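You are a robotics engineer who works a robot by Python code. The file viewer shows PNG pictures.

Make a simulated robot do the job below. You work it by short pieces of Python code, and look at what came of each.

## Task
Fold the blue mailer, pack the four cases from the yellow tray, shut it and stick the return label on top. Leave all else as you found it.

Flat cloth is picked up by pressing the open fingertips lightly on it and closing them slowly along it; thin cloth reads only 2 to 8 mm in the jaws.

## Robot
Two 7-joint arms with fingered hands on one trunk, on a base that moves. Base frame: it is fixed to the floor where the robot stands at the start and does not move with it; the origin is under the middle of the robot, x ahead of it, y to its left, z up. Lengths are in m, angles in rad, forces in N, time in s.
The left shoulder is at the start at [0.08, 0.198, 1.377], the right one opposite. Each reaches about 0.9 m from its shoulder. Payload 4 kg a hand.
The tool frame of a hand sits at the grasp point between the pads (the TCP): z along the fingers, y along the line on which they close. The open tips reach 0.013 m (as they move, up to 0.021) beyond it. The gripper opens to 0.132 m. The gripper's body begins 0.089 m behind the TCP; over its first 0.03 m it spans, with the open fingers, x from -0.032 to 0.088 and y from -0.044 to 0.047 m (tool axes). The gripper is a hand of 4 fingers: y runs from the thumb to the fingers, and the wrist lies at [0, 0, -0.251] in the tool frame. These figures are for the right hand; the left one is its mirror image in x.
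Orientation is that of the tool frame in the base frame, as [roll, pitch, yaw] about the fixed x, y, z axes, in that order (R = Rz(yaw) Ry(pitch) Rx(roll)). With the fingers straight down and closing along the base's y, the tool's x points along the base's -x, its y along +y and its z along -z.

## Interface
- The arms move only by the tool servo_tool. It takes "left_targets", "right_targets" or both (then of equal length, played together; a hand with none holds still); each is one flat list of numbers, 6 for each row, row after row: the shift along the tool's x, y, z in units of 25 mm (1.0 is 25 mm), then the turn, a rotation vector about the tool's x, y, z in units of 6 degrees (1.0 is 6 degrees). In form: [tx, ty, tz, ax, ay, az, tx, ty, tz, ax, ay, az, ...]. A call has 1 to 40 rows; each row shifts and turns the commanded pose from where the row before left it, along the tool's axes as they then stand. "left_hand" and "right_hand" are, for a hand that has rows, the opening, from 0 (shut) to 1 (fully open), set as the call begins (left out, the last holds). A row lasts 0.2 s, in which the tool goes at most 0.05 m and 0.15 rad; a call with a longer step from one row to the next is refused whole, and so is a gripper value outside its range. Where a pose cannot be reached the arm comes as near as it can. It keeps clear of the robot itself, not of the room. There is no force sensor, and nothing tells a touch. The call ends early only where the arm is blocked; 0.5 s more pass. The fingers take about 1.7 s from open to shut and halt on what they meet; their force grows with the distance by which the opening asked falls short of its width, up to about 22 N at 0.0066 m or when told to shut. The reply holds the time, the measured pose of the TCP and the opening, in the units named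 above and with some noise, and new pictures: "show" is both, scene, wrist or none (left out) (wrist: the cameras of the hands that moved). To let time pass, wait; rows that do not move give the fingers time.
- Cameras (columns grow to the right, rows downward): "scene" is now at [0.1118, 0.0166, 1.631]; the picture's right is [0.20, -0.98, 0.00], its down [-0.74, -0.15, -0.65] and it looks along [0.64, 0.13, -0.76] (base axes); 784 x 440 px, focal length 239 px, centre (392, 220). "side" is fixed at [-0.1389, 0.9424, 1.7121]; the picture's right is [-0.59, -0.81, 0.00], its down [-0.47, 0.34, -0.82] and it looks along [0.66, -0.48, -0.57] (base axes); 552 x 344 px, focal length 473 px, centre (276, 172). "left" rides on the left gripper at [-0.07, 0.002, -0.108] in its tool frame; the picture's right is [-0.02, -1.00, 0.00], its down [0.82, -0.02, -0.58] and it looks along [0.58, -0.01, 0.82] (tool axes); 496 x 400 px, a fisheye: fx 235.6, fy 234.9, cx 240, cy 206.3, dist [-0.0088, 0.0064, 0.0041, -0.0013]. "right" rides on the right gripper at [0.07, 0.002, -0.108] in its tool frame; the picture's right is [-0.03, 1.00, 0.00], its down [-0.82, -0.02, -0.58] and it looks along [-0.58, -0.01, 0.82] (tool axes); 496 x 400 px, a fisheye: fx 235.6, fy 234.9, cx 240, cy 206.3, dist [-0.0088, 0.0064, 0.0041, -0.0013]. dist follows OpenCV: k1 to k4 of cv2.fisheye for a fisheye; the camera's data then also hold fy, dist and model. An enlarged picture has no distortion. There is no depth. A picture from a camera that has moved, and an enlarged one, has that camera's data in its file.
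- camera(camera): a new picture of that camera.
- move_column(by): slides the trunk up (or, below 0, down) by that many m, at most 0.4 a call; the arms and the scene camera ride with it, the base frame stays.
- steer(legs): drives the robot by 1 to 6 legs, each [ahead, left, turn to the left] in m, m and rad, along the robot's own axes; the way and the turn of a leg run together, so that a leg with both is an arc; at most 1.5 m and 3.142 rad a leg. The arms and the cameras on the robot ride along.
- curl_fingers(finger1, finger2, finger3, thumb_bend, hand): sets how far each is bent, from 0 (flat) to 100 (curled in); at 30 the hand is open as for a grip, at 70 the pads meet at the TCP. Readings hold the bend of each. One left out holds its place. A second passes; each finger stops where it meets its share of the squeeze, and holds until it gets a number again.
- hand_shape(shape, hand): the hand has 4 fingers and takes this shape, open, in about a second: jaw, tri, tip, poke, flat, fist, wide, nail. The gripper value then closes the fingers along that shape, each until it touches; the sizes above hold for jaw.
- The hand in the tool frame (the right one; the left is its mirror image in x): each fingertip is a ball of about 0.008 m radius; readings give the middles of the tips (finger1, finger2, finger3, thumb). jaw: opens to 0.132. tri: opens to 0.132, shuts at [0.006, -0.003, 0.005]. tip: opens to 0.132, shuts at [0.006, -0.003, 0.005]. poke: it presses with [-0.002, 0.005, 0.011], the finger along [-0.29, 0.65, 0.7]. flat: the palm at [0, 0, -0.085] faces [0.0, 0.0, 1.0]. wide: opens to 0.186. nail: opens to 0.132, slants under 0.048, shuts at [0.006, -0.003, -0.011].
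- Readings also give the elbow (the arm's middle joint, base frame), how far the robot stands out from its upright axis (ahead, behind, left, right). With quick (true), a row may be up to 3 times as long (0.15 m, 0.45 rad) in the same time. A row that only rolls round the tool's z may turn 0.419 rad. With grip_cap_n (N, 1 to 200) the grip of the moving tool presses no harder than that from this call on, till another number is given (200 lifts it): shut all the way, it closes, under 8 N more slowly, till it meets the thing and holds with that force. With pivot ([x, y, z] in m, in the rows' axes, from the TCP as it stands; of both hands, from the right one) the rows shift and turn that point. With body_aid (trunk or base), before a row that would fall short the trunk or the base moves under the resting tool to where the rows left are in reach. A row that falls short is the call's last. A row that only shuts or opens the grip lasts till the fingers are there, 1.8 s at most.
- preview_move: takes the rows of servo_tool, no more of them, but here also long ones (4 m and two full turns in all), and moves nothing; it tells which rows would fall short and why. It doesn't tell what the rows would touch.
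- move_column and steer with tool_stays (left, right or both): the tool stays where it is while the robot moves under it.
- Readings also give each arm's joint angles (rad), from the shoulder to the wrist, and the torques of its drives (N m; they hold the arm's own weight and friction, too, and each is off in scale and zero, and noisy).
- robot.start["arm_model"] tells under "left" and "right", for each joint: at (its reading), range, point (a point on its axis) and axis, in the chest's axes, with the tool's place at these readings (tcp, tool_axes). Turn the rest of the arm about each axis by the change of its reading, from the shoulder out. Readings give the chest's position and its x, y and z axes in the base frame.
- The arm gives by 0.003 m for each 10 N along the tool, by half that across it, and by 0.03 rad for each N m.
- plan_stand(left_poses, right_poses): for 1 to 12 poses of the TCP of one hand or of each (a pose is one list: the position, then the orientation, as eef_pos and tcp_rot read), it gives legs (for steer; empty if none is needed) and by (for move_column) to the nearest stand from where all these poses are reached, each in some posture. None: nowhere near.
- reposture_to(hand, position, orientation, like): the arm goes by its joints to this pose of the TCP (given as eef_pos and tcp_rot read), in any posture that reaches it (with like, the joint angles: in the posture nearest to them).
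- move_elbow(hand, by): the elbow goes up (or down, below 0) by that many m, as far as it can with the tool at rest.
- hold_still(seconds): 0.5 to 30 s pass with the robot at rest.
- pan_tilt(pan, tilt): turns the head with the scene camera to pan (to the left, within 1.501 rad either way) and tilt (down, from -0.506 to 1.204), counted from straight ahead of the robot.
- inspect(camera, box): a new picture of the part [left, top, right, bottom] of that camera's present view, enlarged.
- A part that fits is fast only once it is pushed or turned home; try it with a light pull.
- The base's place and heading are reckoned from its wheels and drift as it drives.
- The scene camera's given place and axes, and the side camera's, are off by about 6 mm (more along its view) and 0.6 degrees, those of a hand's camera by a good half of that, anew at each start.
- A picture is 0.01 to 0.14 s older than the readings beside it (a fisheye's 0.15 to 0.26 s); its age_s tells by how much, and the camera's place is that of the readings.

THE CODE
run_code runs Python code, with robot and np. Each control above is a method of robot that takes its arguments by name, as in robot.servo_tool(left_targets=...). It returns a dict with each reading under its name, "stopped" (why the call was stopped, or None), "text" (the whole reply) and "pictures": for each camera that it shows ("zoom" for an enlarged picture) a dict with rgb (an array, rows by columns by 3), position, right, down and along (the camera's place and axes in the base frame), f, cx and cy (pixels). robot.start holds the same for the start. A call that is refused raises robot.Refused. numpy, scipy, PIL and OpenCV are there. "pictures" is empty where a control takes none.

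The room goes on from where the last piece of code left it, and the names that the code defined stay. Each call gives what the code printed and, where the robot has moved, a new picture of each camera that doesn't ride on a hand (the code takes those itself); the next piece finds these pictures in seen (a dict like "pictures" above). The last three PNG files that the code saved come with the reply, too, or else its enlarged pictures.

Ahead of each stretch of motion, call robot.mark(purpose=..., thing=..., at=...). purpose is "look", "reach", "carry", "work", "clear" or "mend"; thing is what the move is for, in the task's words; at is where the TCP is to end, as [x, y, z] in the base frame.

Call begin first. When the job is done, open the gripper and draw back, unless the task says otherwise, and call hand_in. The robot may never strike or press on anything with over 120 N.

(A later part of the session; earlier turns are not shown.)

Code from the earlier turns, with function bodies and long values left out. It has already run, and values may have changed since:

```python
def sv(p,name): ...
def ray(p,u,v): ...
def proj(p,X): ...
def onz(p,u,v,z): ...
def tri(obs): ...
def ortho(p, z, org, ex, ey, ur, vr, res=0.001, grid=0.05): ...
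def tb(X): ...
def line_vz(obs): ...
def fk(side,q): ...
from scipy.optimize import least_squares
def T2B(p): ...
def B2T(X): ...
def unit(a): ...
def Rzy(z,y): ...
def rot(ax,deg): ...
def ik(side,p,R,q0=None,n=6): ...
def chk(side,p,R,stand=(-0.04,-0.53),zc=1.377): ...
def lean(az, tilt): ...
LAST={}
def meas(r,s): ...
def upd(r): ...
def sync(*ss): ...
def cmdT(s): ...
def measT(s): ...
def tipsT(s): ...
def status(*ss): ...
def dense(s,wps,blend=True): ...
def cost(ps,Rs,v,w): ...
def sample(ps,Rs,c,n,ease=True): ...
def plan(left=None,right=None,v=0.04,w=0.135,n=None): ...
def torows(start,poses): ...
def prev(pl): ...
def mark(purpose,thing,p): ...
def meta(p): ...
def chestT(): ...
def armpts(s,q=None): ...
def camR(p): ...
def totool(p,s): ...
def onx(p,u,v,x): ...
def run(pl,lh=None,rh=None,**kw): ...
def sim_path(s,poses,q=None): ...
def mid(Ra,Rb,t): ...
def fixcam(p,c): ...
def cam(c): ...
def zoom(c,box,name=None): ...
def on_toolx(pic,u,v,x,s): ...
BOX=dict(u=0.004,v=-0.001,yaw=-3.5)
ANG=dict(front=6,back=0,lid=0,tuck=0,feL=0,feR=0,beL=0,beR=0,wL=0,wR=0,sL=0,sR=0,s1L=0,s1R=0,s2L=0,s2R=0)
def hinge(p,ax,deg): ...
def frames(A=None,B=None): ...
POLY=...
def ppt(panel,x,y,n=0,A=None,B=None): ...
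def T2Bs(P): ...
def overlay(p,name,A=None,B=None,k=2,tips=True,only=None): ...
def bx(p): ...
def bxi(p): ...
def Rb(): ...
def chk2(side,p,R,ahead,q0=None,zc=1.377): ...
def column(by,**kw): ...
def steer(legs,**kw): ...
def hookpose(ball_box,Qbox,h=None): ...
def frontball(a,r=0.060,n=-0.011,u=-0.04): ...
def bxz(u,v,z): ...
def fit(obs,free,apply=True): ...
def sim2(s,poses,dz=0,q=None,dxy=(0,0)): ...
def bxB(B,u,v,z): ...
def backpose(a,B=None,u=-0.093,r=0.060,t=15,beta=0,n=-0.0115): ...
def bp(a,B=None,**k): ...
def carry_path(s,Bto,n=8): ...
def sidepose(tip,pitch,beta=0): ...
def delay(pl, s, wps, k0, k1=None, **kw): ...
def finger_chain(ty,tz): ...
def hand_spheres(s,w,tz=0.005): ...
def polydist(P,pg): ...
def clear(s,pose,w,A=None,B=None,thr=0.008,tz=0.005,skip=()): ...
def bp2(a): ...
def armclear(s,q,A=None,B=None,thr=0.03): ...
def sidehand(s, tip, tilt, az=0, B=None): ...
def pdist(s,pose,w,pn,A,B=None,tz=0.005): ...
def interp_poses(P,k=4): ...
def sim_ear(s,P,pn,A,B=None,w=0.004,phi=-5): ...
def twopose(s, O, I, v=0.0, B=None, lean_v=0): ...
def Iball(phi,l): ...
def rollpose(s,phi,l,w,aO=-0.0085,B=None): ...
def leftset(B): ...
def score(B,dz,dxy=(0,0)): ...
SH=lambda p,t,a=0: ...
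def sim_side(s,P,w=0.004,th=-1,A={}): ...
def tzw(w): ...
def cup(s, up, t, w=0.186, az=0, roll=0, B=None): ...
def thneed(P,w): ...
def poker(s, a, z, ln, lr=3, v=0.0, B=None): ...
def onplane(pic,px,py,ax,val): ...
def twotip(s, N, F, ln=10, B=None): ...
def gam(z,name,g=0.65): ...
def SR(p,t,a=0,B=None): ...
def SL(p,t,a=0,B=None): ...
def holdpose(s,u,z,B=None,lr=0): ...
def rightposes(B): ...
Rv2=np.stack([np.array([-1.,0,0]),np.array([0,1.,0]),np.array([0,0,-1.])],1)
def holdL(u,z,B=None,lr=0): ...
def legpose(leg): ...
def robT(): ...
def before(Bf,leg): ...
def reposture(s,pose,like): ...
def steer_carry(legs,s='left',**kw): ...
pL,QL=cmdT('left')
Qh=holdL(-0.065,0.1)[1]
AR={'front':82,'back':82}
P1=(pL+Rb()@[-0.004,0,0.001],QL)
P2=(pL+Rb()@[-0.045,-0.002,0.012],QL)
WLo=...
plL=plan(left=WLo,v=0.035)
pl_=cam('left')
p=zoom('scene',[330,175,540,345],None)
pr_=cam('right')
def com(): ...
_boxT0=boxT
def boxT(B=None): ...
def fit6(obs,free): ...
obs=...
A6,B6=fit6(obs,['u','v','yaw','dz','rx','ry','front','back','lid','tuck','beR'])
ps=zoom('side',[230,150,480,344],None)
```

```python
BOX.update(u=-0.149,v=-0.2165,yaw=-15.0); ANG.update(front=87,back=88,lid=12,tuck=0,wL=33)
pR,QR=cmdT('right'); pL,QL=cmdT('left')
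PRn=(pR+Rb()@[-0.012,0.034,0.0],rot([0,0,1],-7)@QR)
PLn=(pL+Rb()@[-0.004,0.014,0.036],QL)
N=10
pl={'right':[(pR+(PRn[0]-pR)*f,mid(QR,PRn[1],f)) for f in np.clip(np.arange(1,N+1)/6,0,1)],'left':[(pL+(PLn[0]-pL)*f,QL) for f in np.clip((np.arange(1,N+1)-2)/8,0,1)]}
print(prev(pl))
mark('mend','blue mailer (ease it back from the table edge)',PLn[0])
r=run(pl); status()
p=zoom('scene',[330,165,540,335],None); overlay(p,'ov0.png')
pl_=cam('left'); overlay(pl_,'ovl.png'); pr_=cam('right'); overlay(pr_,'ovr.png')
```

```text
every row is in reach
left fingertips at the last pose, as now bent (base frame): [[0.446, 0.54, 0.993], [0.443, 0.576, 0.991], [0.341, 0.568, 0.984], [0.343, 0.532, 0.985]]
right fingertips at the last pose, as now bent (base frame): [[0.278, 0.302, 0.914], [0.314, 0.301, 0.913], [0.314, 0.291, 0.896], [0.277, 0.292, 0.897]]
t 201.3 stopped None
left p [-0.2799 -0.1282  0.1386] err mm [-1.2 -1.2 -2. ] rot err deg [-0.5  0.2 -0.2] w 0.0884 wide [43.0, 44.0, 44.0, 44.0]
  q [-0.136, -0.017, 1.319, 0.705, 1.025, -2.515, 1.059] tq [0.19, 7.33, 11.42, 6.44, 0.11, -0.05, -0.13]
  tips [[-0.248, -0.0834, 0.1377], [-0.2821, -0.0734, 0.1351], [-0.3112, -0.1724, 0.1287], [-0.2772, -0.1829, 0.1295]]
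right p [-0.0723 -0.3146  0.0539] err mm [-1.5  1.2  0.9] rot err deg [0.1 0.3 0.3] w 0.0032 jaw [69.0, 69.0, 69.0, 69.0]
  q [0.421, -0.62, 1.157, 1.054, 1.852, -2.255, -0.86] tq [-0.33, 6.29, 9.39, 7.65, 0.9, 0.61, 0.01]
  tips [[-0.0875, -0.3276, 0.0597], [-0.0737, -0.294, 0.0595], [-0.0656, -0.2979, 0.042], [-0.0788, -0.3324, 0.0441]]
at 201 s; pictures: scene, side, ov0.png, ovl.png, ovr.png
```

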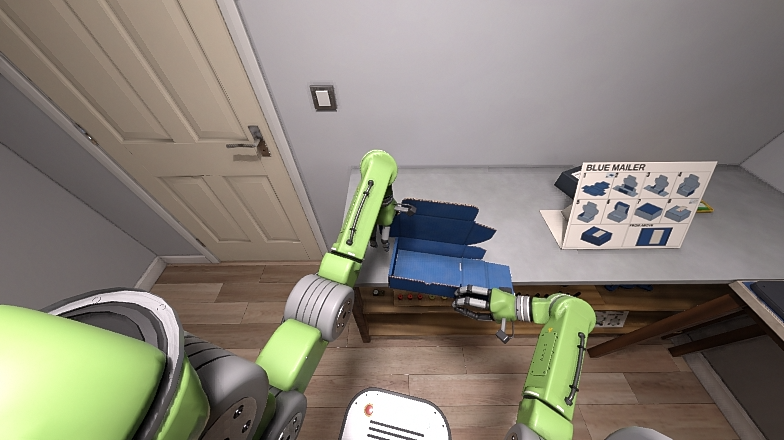

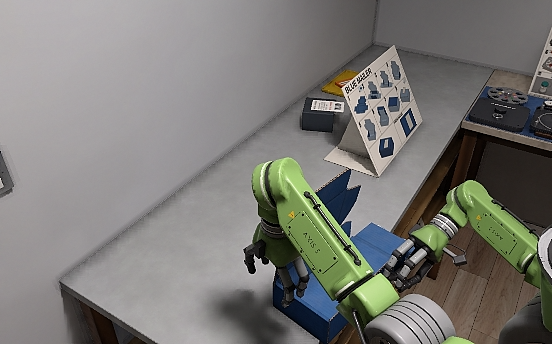

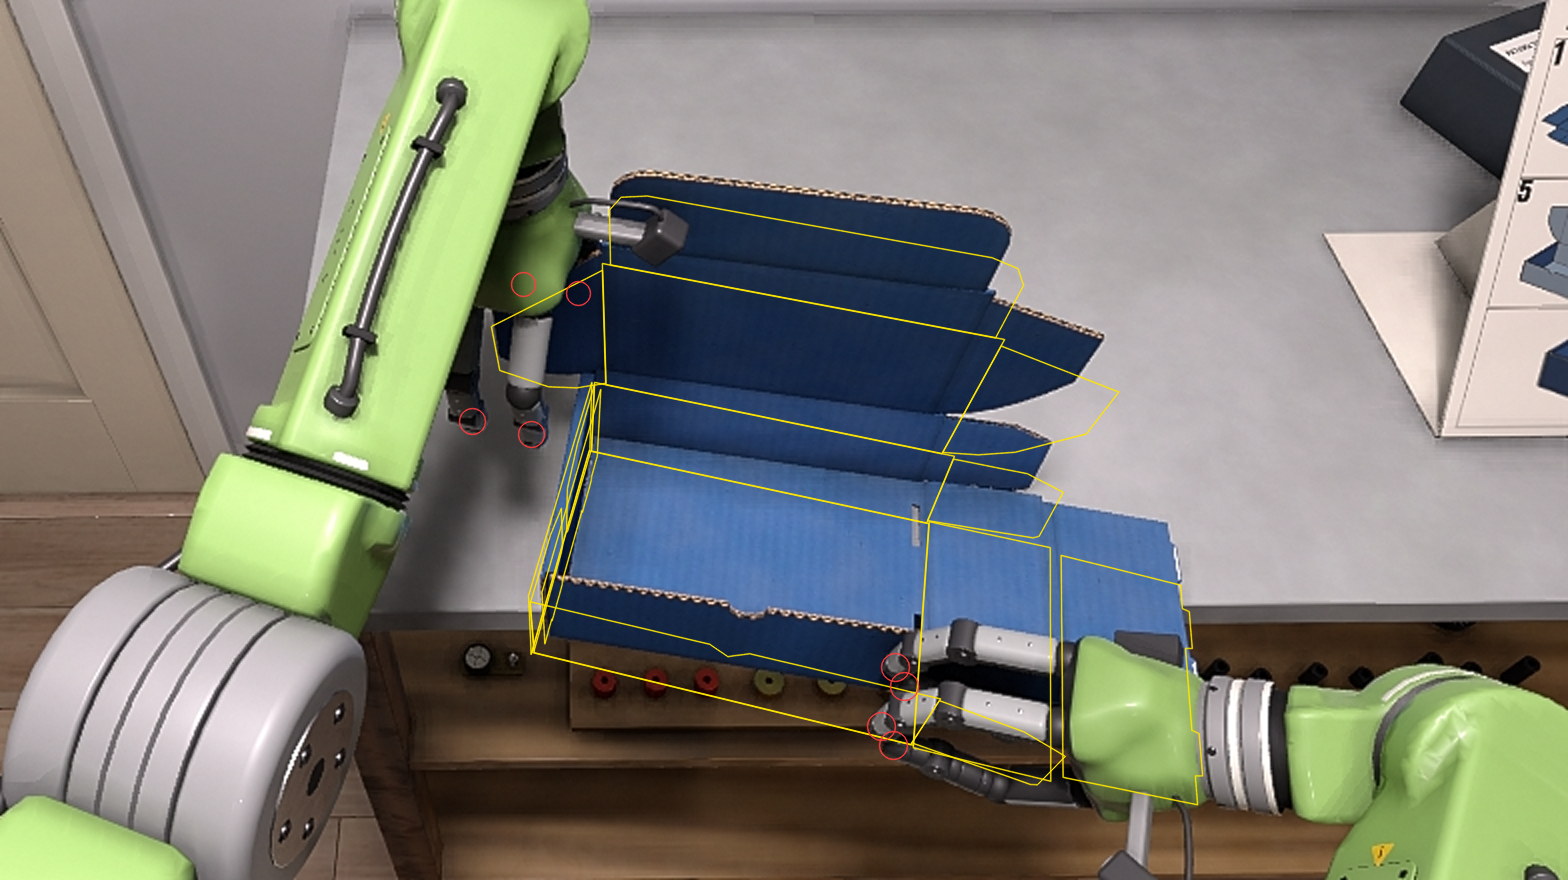

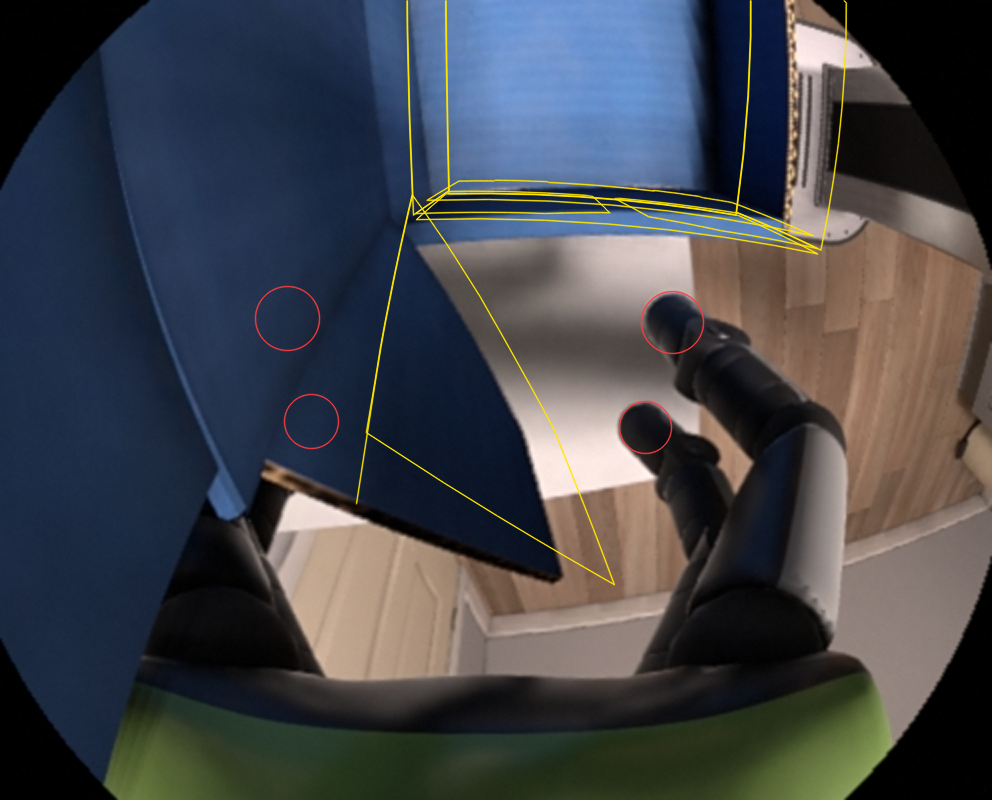

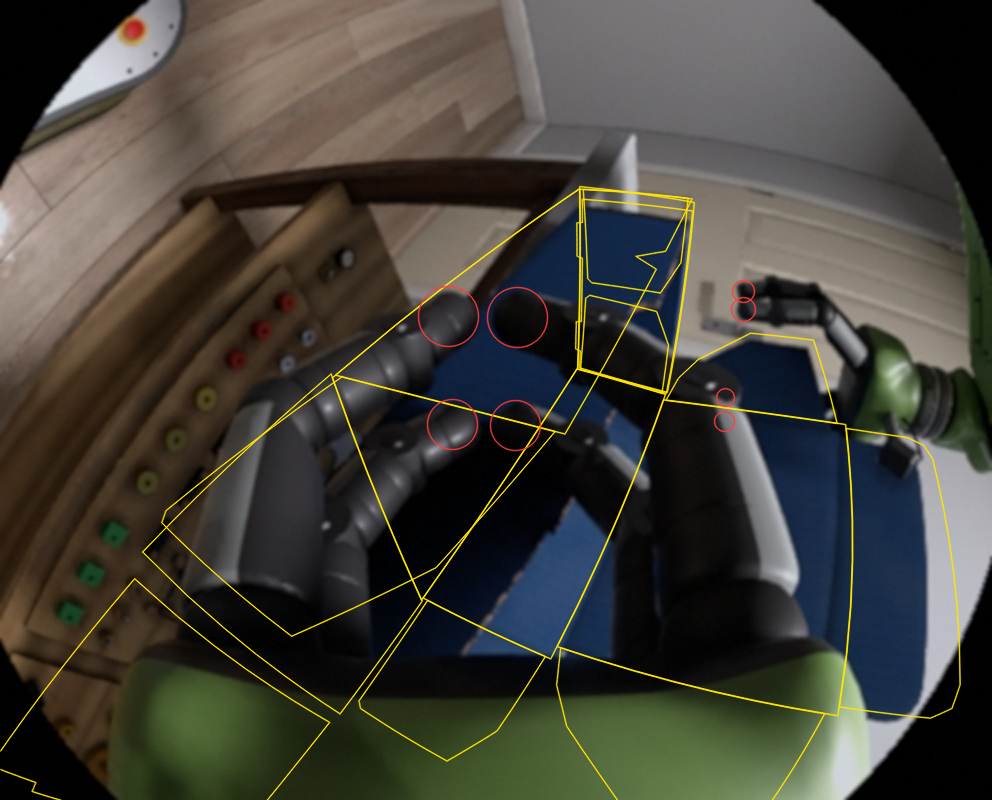

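```python
BOX.update(v=-0.19,yaw=-8)
obs=[(p,549/2,576/2,'front',-0.113,-0.1505),(p,750/2,616/2,'front',0,-0.1395),(p,997/2,292/2,'lid',0.1055,0.297),(p,1103/2,336/2,'wR',0.171,0.268),(p,1167/2,523/2,'s2R',0.2713,0.0695),(p,1050/2,440/2,'beR',0.183,0.132),(p,916/2,505/2,'base',0.1083,0.0545),(p,636/2,173/2,'tuck',-0.082,0.367),(p,982/2,211/2,'tuck',0.082,0.367),
(pl_,430/2,197/2,'base',-0.1062,0.0735),(pl_,790/2,60/2,'front',(-0.113,-0.1505),(0.113,-0.1505)),(pl_,368/2,50/2,'back',(-0.113,0.151),(0.113,0.151)),(pl_,560/2,578/2,'wL',-0.171,0.268),(pl_,524/2,440/2,'wL',-0.171,0.215),(pl_,243/2,516/2,'lid',-0.1055,0.297),(pr_,586/2,207/2,'base',-0.1155,-0.0765),(pr_,812/2,347/2,'wL',-0.171,0.268)]
A6,B6=fit6(obs,['u','v','yaw','dz','rx','ry','front','back','lid','tuck','beR','wL'])
A6,B6=fit6(obs,['u','v','yaw','front','back','lid','tuck','beR','wL']); BOX.update({k:float(v) for k,v in B6.items()}); ANG.update(A6)
print(com(),[bxi(t).round(3) for t in tipsT('left')],clear('left',measT('left'),0.088,thr=0.02))
pL,QL=cmdT('left'); l0=bxi(pL); print(l0)
Qp=Rb()@rot([1,0,0],10)@Rv2
WLo=[(bx(l0+[-0.045,-0.002,0]),QL),(bx([-0.222,0.015,l0[2]]),mid(QL,Qp,0.3)),(bx([-0.225,-0.045,l0[2]-0.005]),mid(QL,Qp,0.7)),(bx([-0.17,-0.085,0.118]),Qp),(bx([-0.06,-0.082,0.112]),Qp),(bx([-0.025,-0.08,0.085]),Qp),(bx([-0.025,-0.077,0.046]),Qp)]
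plL=plan(left=WLo,v=0.035); print(len(plL['left']),prev(plL))
for ps in interp_poses([(pL,QL)]+plL['left'],2): print(bxi(ps[0]).round(3),clear('left',ps,0.088,thr=0.018),armclear('left',sim2('left',[ps])[0,1:]))
print(sim2('left',WLo).round(2))
```

```text
{'u': -143.0, 'v': -195.9, 'yaw': -10.1, 'dz': 1.7, 'rx': -1.9, 'ry': -0.5, 'front': 89.6, 'back': 92.3, 'lid': 8.4, 'tuck': 0.5, 'beR': -5.2, 'wL': 30.5} res [-0.2 -1.7 -1.7 -2.3 -1.6  0.2  0.4  0.3 -0.5 -1.3 -0.   0.  -1.9  0.7  3.2  0.6 -0.2 -0.1 -0.9 -4.2  3.4 -0.4  1.1  3.  -0.1 -0.8 -1.2  1.1 -3.2 -1.2 -2.
 -0.7]
{'u': -143.8, 'v': -195.3, 'yaw': -10.0, 'front': 91.6, 'back': 90.1, 'lid': 9.2, 'tuck': 0.1, 'beR': -4.7, 'wL': 30.9} res [-0.2 -0.5 -2.4 -0.9 -0.9  0.6  0.7  0.7 -1.9 -1.2 -0.6  0.1 -2.9  0.5  4.6  0.2  1.1  0.4 -1.4 -3.1  1.  -1.5  1.8  3.7  0.  -0.2 -1.8  1.5 -6.1 -1.6 -0.6
 -0.2]
[-0.1296 -0.1797  0.0762] [array([-0.122,  0.092,  0.13 ]), array([-0.157,  0.096,  0.127]), array([-0.169, -0.006,  0.121]), array([-0.134, -0.011,  0.122])] {'lid': ('camera', 10), 'tuck': ('camera', 0), 'wL': ('body', 15)}
[-0.1447  0.0438  0.1326]
13 every row is in reach
left fingertips at the last pose, as now bent (base frame): [[0.352, 0.406, 0.911], [0.344, 0.441, 0.91], [0.245, 0.421, 0.894], [0.252, 0.386, 0.893]]
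[-0.145  0.044  0.133] {'lid': ('camera', 11), 'tuck': ('camera', -1), 'wL': ('body', 16)} {}
[-0.154  0.043  0.133] {'lid': ('camera', 12), 'tuck': ('camera', 0)} {}
[-0.163  0.043  0.133] {'lid': ('camera', 12), 'tuck': ('camera', 0)} {}
[-0.179  0.04   0.133] {'lid': ('camera', 14), 'tuck': ('camera', 5)} {}
[-0.195  0.037  0.133] {'tuck': ('camera', 16)} {}
[-0.208  0.026  0.133] {} {}
[-0.221  0.015  0.133] {} {}
[-0.223 -0.001  0.131] {} {}
[-0.224 -0.018  0.13 ] {} {}
[-0.222 -0.033  0.128] {} {}
[-0.22  -0.049  0.127] {} {}
[-0.206 -0.059  0.124] {} {}
[-0.193 -0.069  0.122] {} {}
[-0.178 -0.077  0.12 ] {} {}
[-0.164 -0.085  0.118] {} {}
[-0.147 -0.084  0.117] {} {}
[-0.131 -0.084  0.116] {} {}
[-0.114 -0.083  0.115] {} {}
[-0.097 -0.083  0.114] {} {}
[-0.08  -0.083  0.113] {} {}
[-0.063 -0.082  0.112] {} {}
[-0.049 -0.081  0.103] {} {}
[-0.036 -0.081  0.093] {} {}
[-0.03  -0.08   0.079] {} {}
[-0.025 -0.078  0.065] {} {}
[-0.025 -0.078  0.055] {} {}
[-0.025 -0.077  0.046] {} {}
[[ 0.   -0.04 -0.05  1.34  0.74  1.05 -2.54  0.99]
 [ 0.    0.03 -0.23  1.43  0.86  1.06 -2.55  0.97]
 [ 0.    0.02 -0.58  1.52  1.16  1.05 -2.56  1.02]
 [ 0.   -0.17 -0.69  1.4   1.43  1.03 -2.6   1.26]
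 [ 0.   -0.48 -0.53  1.39  1.23  0.92 -2.54  1.49]
 [ 0.   -0.56 -0.43  1.29  1.19  0.83 -2.43  1.49]
 [ 0.   -0.56 -0.41  1.18  1.19  0.72 -2.28  1.39]]
at 201 s; pictures: scene, side
```

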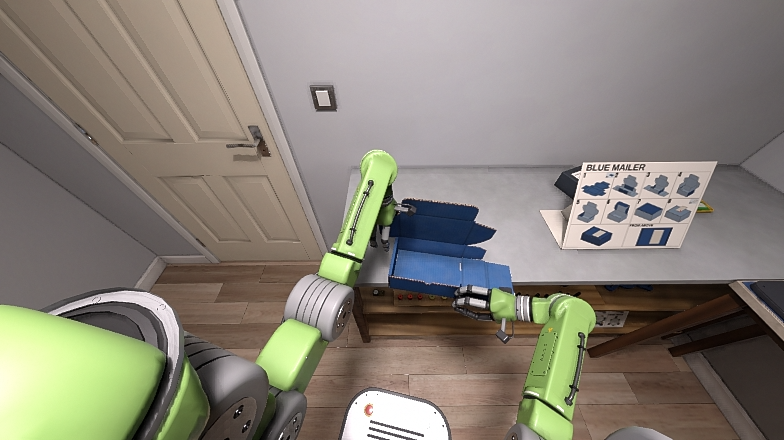

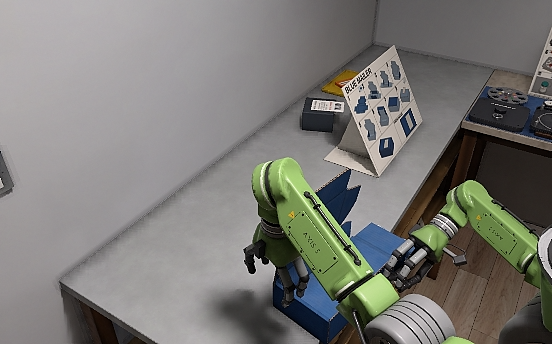

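```python
Qp=Rb()@rot([1,0,0],6)@Rv2
WLo=[(bx(l0+[-0.014,-0.007,0]),QL),(bx(l0+[-0.05,-0.008,0]),QL),(bx([-0.218,0.012,l0[2]]),mid(QL,Qp,0.3)),(bx([-0.216,-0.04,l0[2]-0.005]),mid(QL,Qp,0.7)),(bx([-0.165,-0.076,0.118]),Qp),(bx([-0.06,-0.08,0.112]),Qp),(bx([-0.025,-0.079,0.085]),Qp),(bx([-0.025,-0.0765,0.046]),Qp)]
plL=plan(left=WLo,v=0.032); pv=prev(plL); print(len(plL['left']),pv[:60])
cl=[clear('left',ps,0.088,thr=0.012) for ps in interp_poses(plL['left'],2)]; print([c for c in cl if c])
mark('mend','blue mailer (take it by the front wall)',WLo[-1][0])
r=run(plL); status('left')
p=zoom('scene',[330,175,540,345],None); overlay(p,'ov0.png')
pl_=cam('left'); overlay(pl_,'ovl.png')
```

```text
14 every row is in reach
left fingertips at the last pose, as n
[{'tuck': ('camera', 6)}, {'tuck': ('camera', 7)}]
t 204.6 stopped None
left p [-0.1845 -0.2676  0.0539] err mm [-2.9 -1.3 -0.1] rot err deg [-0.4  0.5 -0.1] w 0.0884 wide [43.0, 44.0, 44.0, 44.0]
  q [-0.536, -0.445, 1.372, 0.953, 0.756, -2.264, 1.367] tq [-0.1, 4.12, 11.02, 6.67, -0.14, -0.01, -0.17]
  tips [[-0.1582, -0.2193, 0.0539], [-0.1933, -0.2133, 0.0525], [-0.2108, -0.3147, 0.0432], [-0.1758, -0.3212, 0.0427]]
at 205 s; pictures: scene, side, ov0.png, ovl.png
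```

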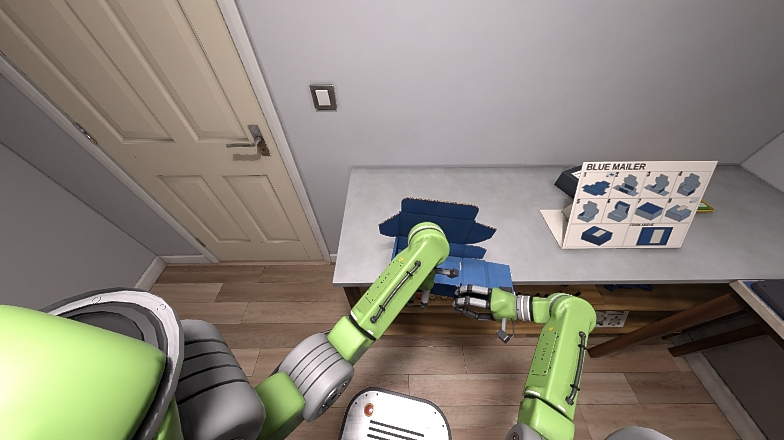

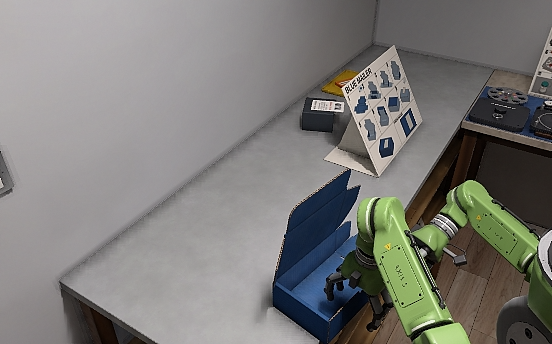

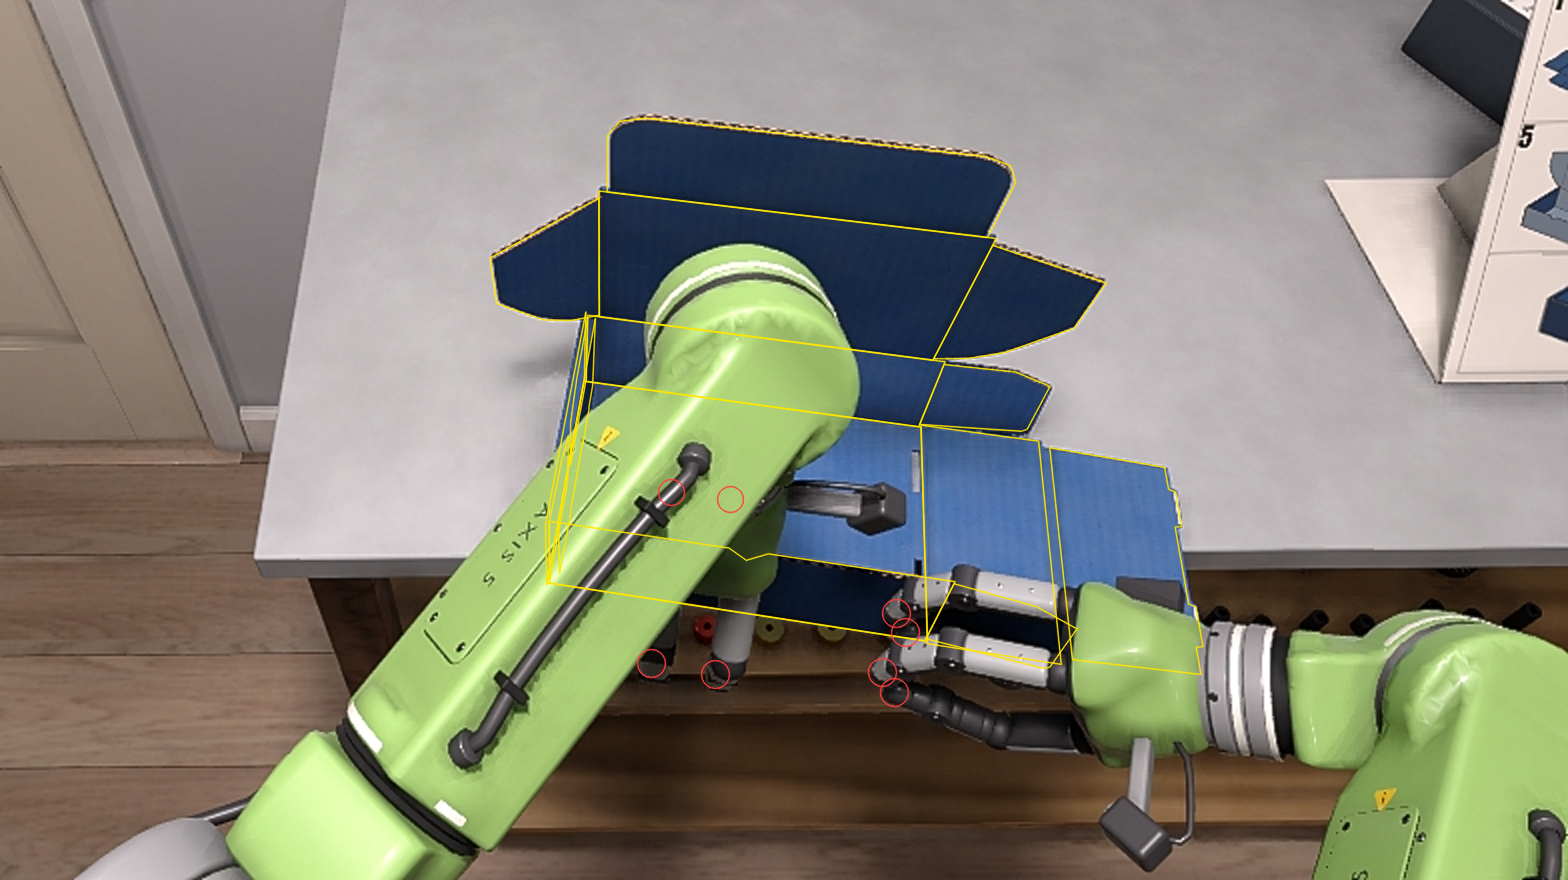

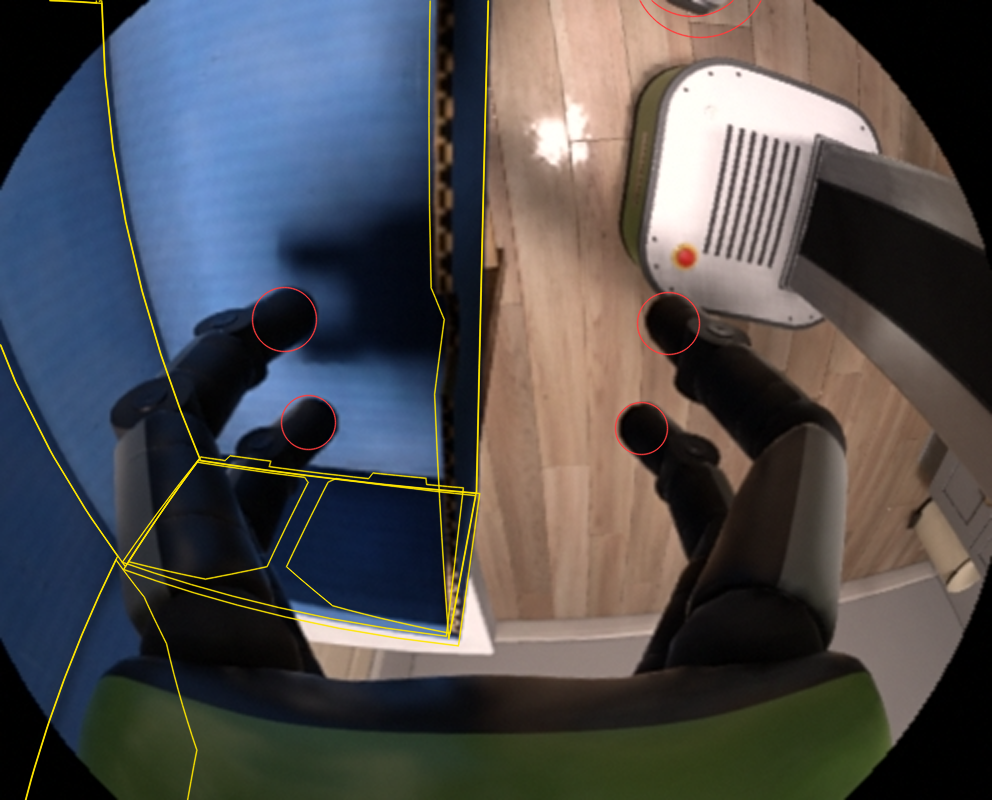

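```python
pL,QL=cmdT('left')
mark('reach','blue mailer (pinch the front wall)',pL)
r=run({'left':[(pL,QL)]},lh=0.0,grip_cap_n=22); status('left')
B2={'u':-0.212,'v':-0.181,'yaw':-14}
ANG.update(front=89)
WRs=[SR((0.19,-0.124,0.042),60,0,B2)]
pl=plan(left=carry_path('left',B2),right=WRs,v=0.02); pv=prev(pl); print(len(pl['left']),pv[:40])
for f,ps in zip(np.linspace(0,1,len(pl['left'])+1)[1:],pl['right']): print(clear('right',ps,0.004,B={k:BOX[k]+(B2[k]-BOX[k])*f for k in B2},thr=0.01),end=' ')
mark('mend','blue mailer (slide it back into place)',pl['left'][-1][0])
r=run(pl); BOX.update(B2); status()
p=zoom('scene',[320,165,530,335],None); overlay(p,'ov0.png')
pr_=cam('right'); overlay(pr_,'ovr.png')
```

```text
t 208.3 stopped None
left p [-0.1847 -0.2678  0.0534] err mm [-3.1 -1.5 -0.6] rot err deg [-0.4  0.5 -0.1] w 0.0001 wide [70.0, 70.0, 71.0, 70.0]
  q [-0.534, -0.449, 1.372, 0.955, 0.754, -2.262, 1.367] tq [-0.06, 4.66, 10.88, 6.82, -0.01, -0.09, -0.07]
  tips [[-0.1647, -0.2616, 0.0492], [-0.2003, -0.2564, 0.0494], [-0.2035, -0.269, 0.0485], [-0.1678, -0.2757, 0.0473]]
5 every row is in reach
left fingertips at
{'front': ('far+f2', 2), 'feR': ('far+f2', 3)} {'feR': ('far+f2', 6)} {'feR': ('far-f1', 9)} {} {} t 209.7 stopped None
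left p [-0.2586 -0.2505  0.0535] err mm [-3.8 -1.3 -0.5] rot err deg [-0.9  0.1 -0.3] w 0.0001 wide [70.0, 70.0, 71.0, 71.0]
  q [-0.34, -0.585, 1.4, 1.086, 0.799, -2.281, 1.121] tq [-0.1, 3.95, 10.86, 6.66, -0.1, -0.07, -0.05]
  tips [[-0.2398, -0.2464, 0.049], [-0.2738, -0.2378, 0.0503], [-0.2774, -0.2503, 0.0484], [-0.242, -0.2586, 0.0493]]
right p [-0.0545 -0.3468  0.0524] err mm [-1.   1.6 -0.1] rot err deg [ 0.2  0.2 -0.1] w 0.0032 jaw [69.0, 69.0, 69.0, 69.0]
  q [0.494, -0.621, 1.278, 0.892, 2.009, -2.539, -0.819] tq [-0.68, 6.92, 9.85, 7.06, 0.83, 0.54, 0.06]
  tips [[-0.0678, -0.3618, 0.058], [-0.0587, -0.3266, 0.0582], [-0.05, -0.3292, 0.0407], [-0.0585, -0.3652, 0.0424]]
at 210 s; pictures: scene, side, ov0.png, ovr.png
```

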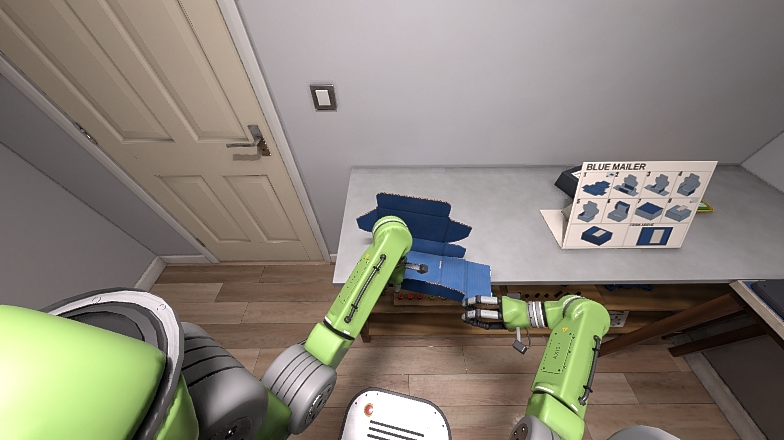

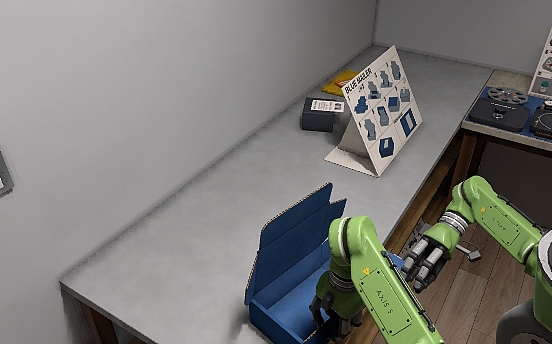

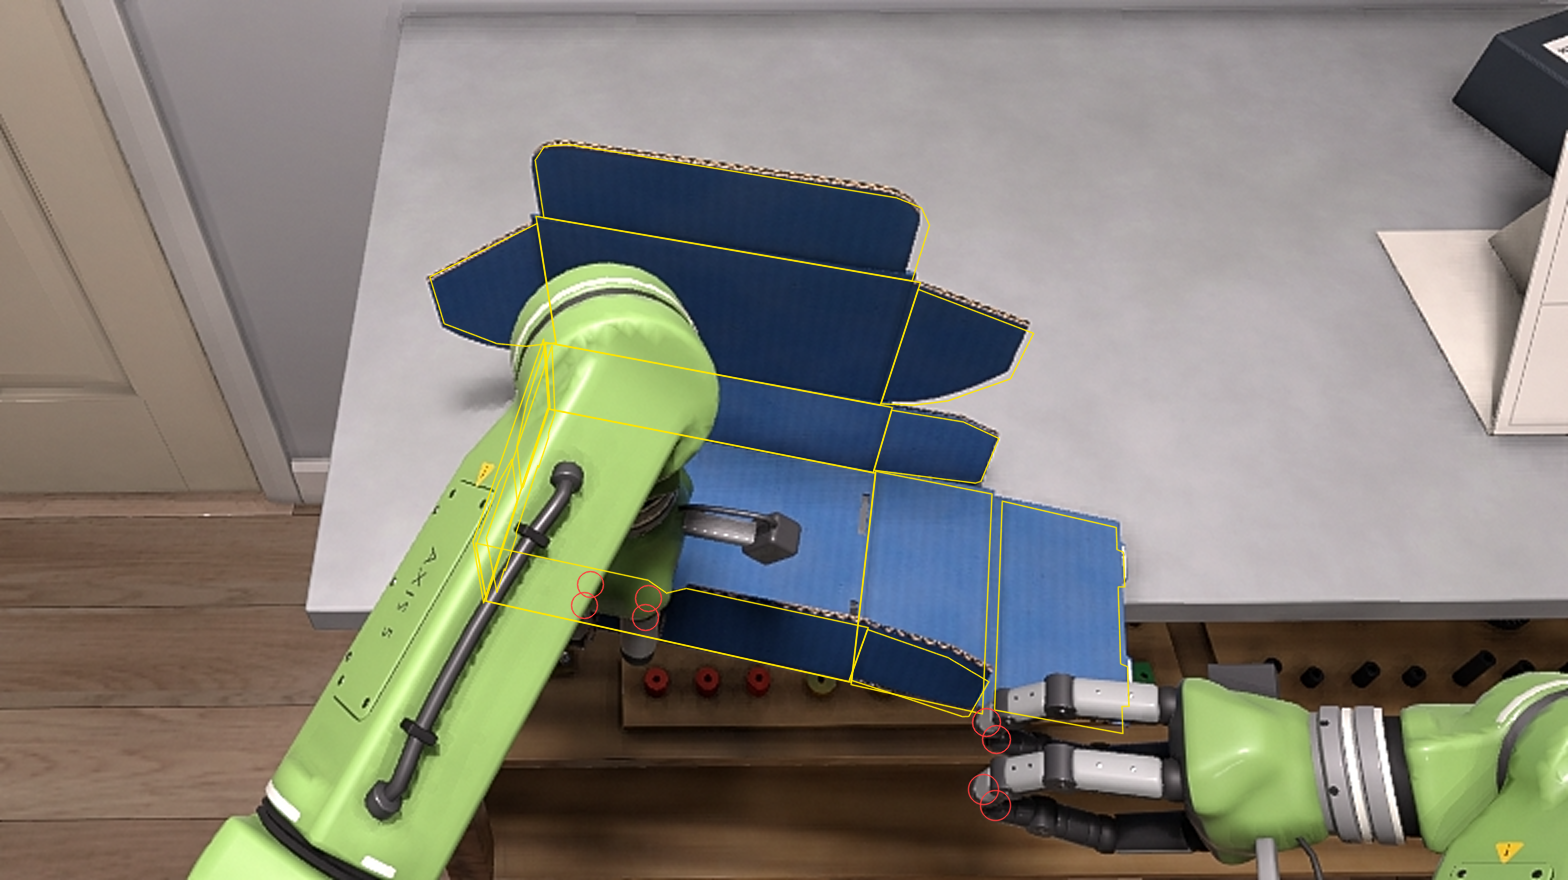

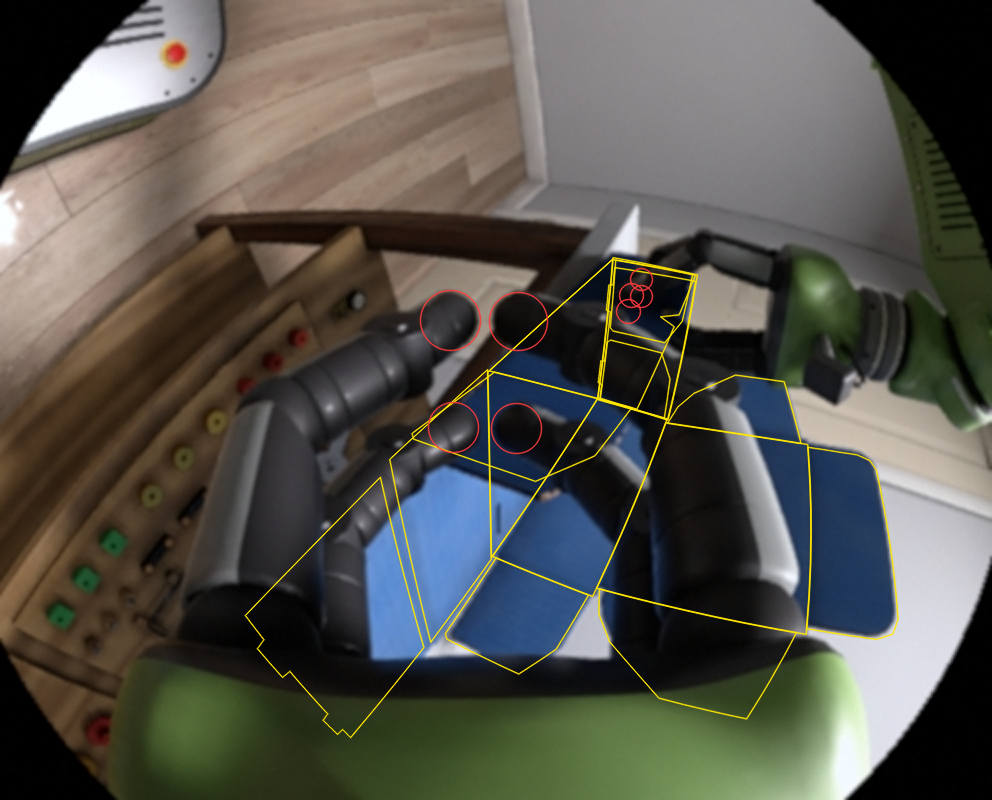

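```python
BOX.update(u=-0.2135,v=-0.1795,yaw=-13.4); ANG.update(feR=-3,front=89.5)
def handdist(pr,wr,pl=None,wl=0.0):
    pl=pl or cmdT('left'); C,r,nm=hand_spheres('right',wr); X=pr[0]+C@pr[1].T; C2,r2,nm2=hand_spheres('left',wl); Y=pl[0]+C2@pl[1].T
    D=np.linalg.norm(X[:,None]-Y[None],axis=2)-r[:,None]-r2[None]; i,j=np.unravel_index(D.argmin(),D.shape); return round(D[i,j]*1000),nm[i],nm2[j]
EFR=[(0.174,-0.112,0.042),(0.169,-0.074,0.043),(0.152,-0.043,0.045),(0.126,-0.016,0.046),(0.098,0.0,0.046),(0.077,-0.008,0.045)]
PF=[SR(q,60,0) for q in EFR]
sim_ear('right',PF,'feR',{}); print([handdist(P,0.004) for P in PF[-2:]])
EBR=[(0.176,0.114,0.041),(0.17,0.074,0.042),(0.153,0.043,0.044),(0.127,0.016,0.045),(0.098,0.0,0.045),(0.077,0.008,0.044)]
PB=[SR(q,64,-3) for q in EBR]
sim_ear('right',PB,'beR',{'lid':-5,'feR':73})
print(sim2('right',PF+PB).round(2))
```

```text
phi -5 far-f2 gap 2 l,r 0.073 0.032 {}
  phi 32.5 far+tip gap 0 l,r 0.053 0.051 {}
  phi 67.0 far+tip gap 1 l,r 0.06 0.053 {}
  phi 94.0 cam+tip gap 0 l,r 0.041 0.054 {}
  phi 119.5 cam+tip gap 0 l,r 0.06 0.054 {}
  phi 140.5 cam+tip gap 1 l,r 0.063 0.053 {}
[(81, 'cam+f1', 'camera'), (64, 'cam+f1', 'camera')]
  phi -5 cam-f2 gap 4 l,r 0.073 0.03 {}
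  phi 32.5 cam+tip gap 1 l,r 0.054 0.051 {}
  phi 65.5 cam+tip gap 0 l,r 0.06 0.053 {}
  phi 91.0 far+tip gap 0 l,r 0.041 0.054 {'feR': ('cam-f2', -2)}
  phi 119.5 far+tip gap 1 l,r 0.058 0.054 {'feR': ('cam-f1', -10)}
  phi 139.0 far+tip gap 0 l,r 0.062 0.053 {'feR': ('cam-f1', -10)}
[[ 0.    0.43 -0.57  1.25  0.88  1.96 -2.46 -0.84]
 [ 0.    0.38 -0.41  1.17  0.8   1.92 -2.39 -0.86]
 [ 0.    0.31 -0.29  1.1   0.76  1.86 -2.29 -0.88]
 [ 0.    0.24 -0.19  1.03  0.73  1.8  -2.18 -0.91]
 [ 0.    0.17 -0.13  1.01  0.68  1.75 -2.08 -0.95]
 [ 0.    0.12 -0.18  1.02  0.72  1.72 -2.03 -0.95]
 [ 0.    0.29  0.69  0.28  0.34  1.75 -2.02 -1.23]
 [ 0.    0.3   0.36  0.56  0.52  1.82 -2.12 -1.06]
 [ 0.    0.29  0.15  0.7   0.66  1.84 -2.15 -0.97]
 [ 0.    0.25 -0.02  0.79  0.78  1.84 -2.13 -0.93]
 [ 0.    0.19 -0.11  0.83  0.87  1.81 -2.06 -0.92]
 [ 0.    0.14 -0.09  0.81  0.85  1.77 -1.99 -0.94]]
at 210 s; pictures: none, as the robot has not moved
```

```python
pl1=plan(right=PF,v=0.025); print(len(pl1['right']),prev(pl1)[:30])
mark('work','blue mailer (fold front-right ear)',PF[-1][0])
r=run(pl1); status()
p=zoom('scene',[330,175,520,320],None); overlay(p,'ov0.png',{'feR':140})
pr_=cam('right'); overlay(pr_,'ovr.png',{'feR':140})
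```

```text
9 every row is in reach
right fi
t 212.0 stopped None
left p [-0.259  -0.2508  0.0536] err mm [-4.3 -1.6 -0.4] rot err deg [-0.8  0.2 -0.2] w 0.0001 wide [70.0, 71.0, 71.0, 71.0]
  q [-0.34, -0.588, 1.403, 1.086, 0.799, -2.283, 1.124] tq [0.22, 3.92, 10.74, 6.75, 0.31, 0.15, -0.18]
  tips [[-0.2394, -0.2477, 0.0503], [-0.2748, -0.2398, 0.0505], [-0.2779, -0.2506, 0.0486], [-0.2409, -0.2584, 0.0493]]
right p [-0.1375 -0.2043  0.0556] err mm [-1.3  1.8  0.1] rot err deg [ 0.   0.  -0.3] w 0.0022 jaw [69.0, 69.0, 69.0, 69.0]
  q [0.117, -0.171, 0.981, 0.771, 1.724, -2.028, -0.929] tq [-0.34, 11.19, 10.83, 8.03, 1.08, 0.52, -0.02]
  tips [[-0.1507, -0.2194, 0.0612], [-0.1427, -0.1845, 0.0617], [-0.1332, -0.1867, 0.0439], [-0.1411, -0.223, 0.0444]]
at 212 s; pictures: scene, side, ov0.png, ovr.png
```

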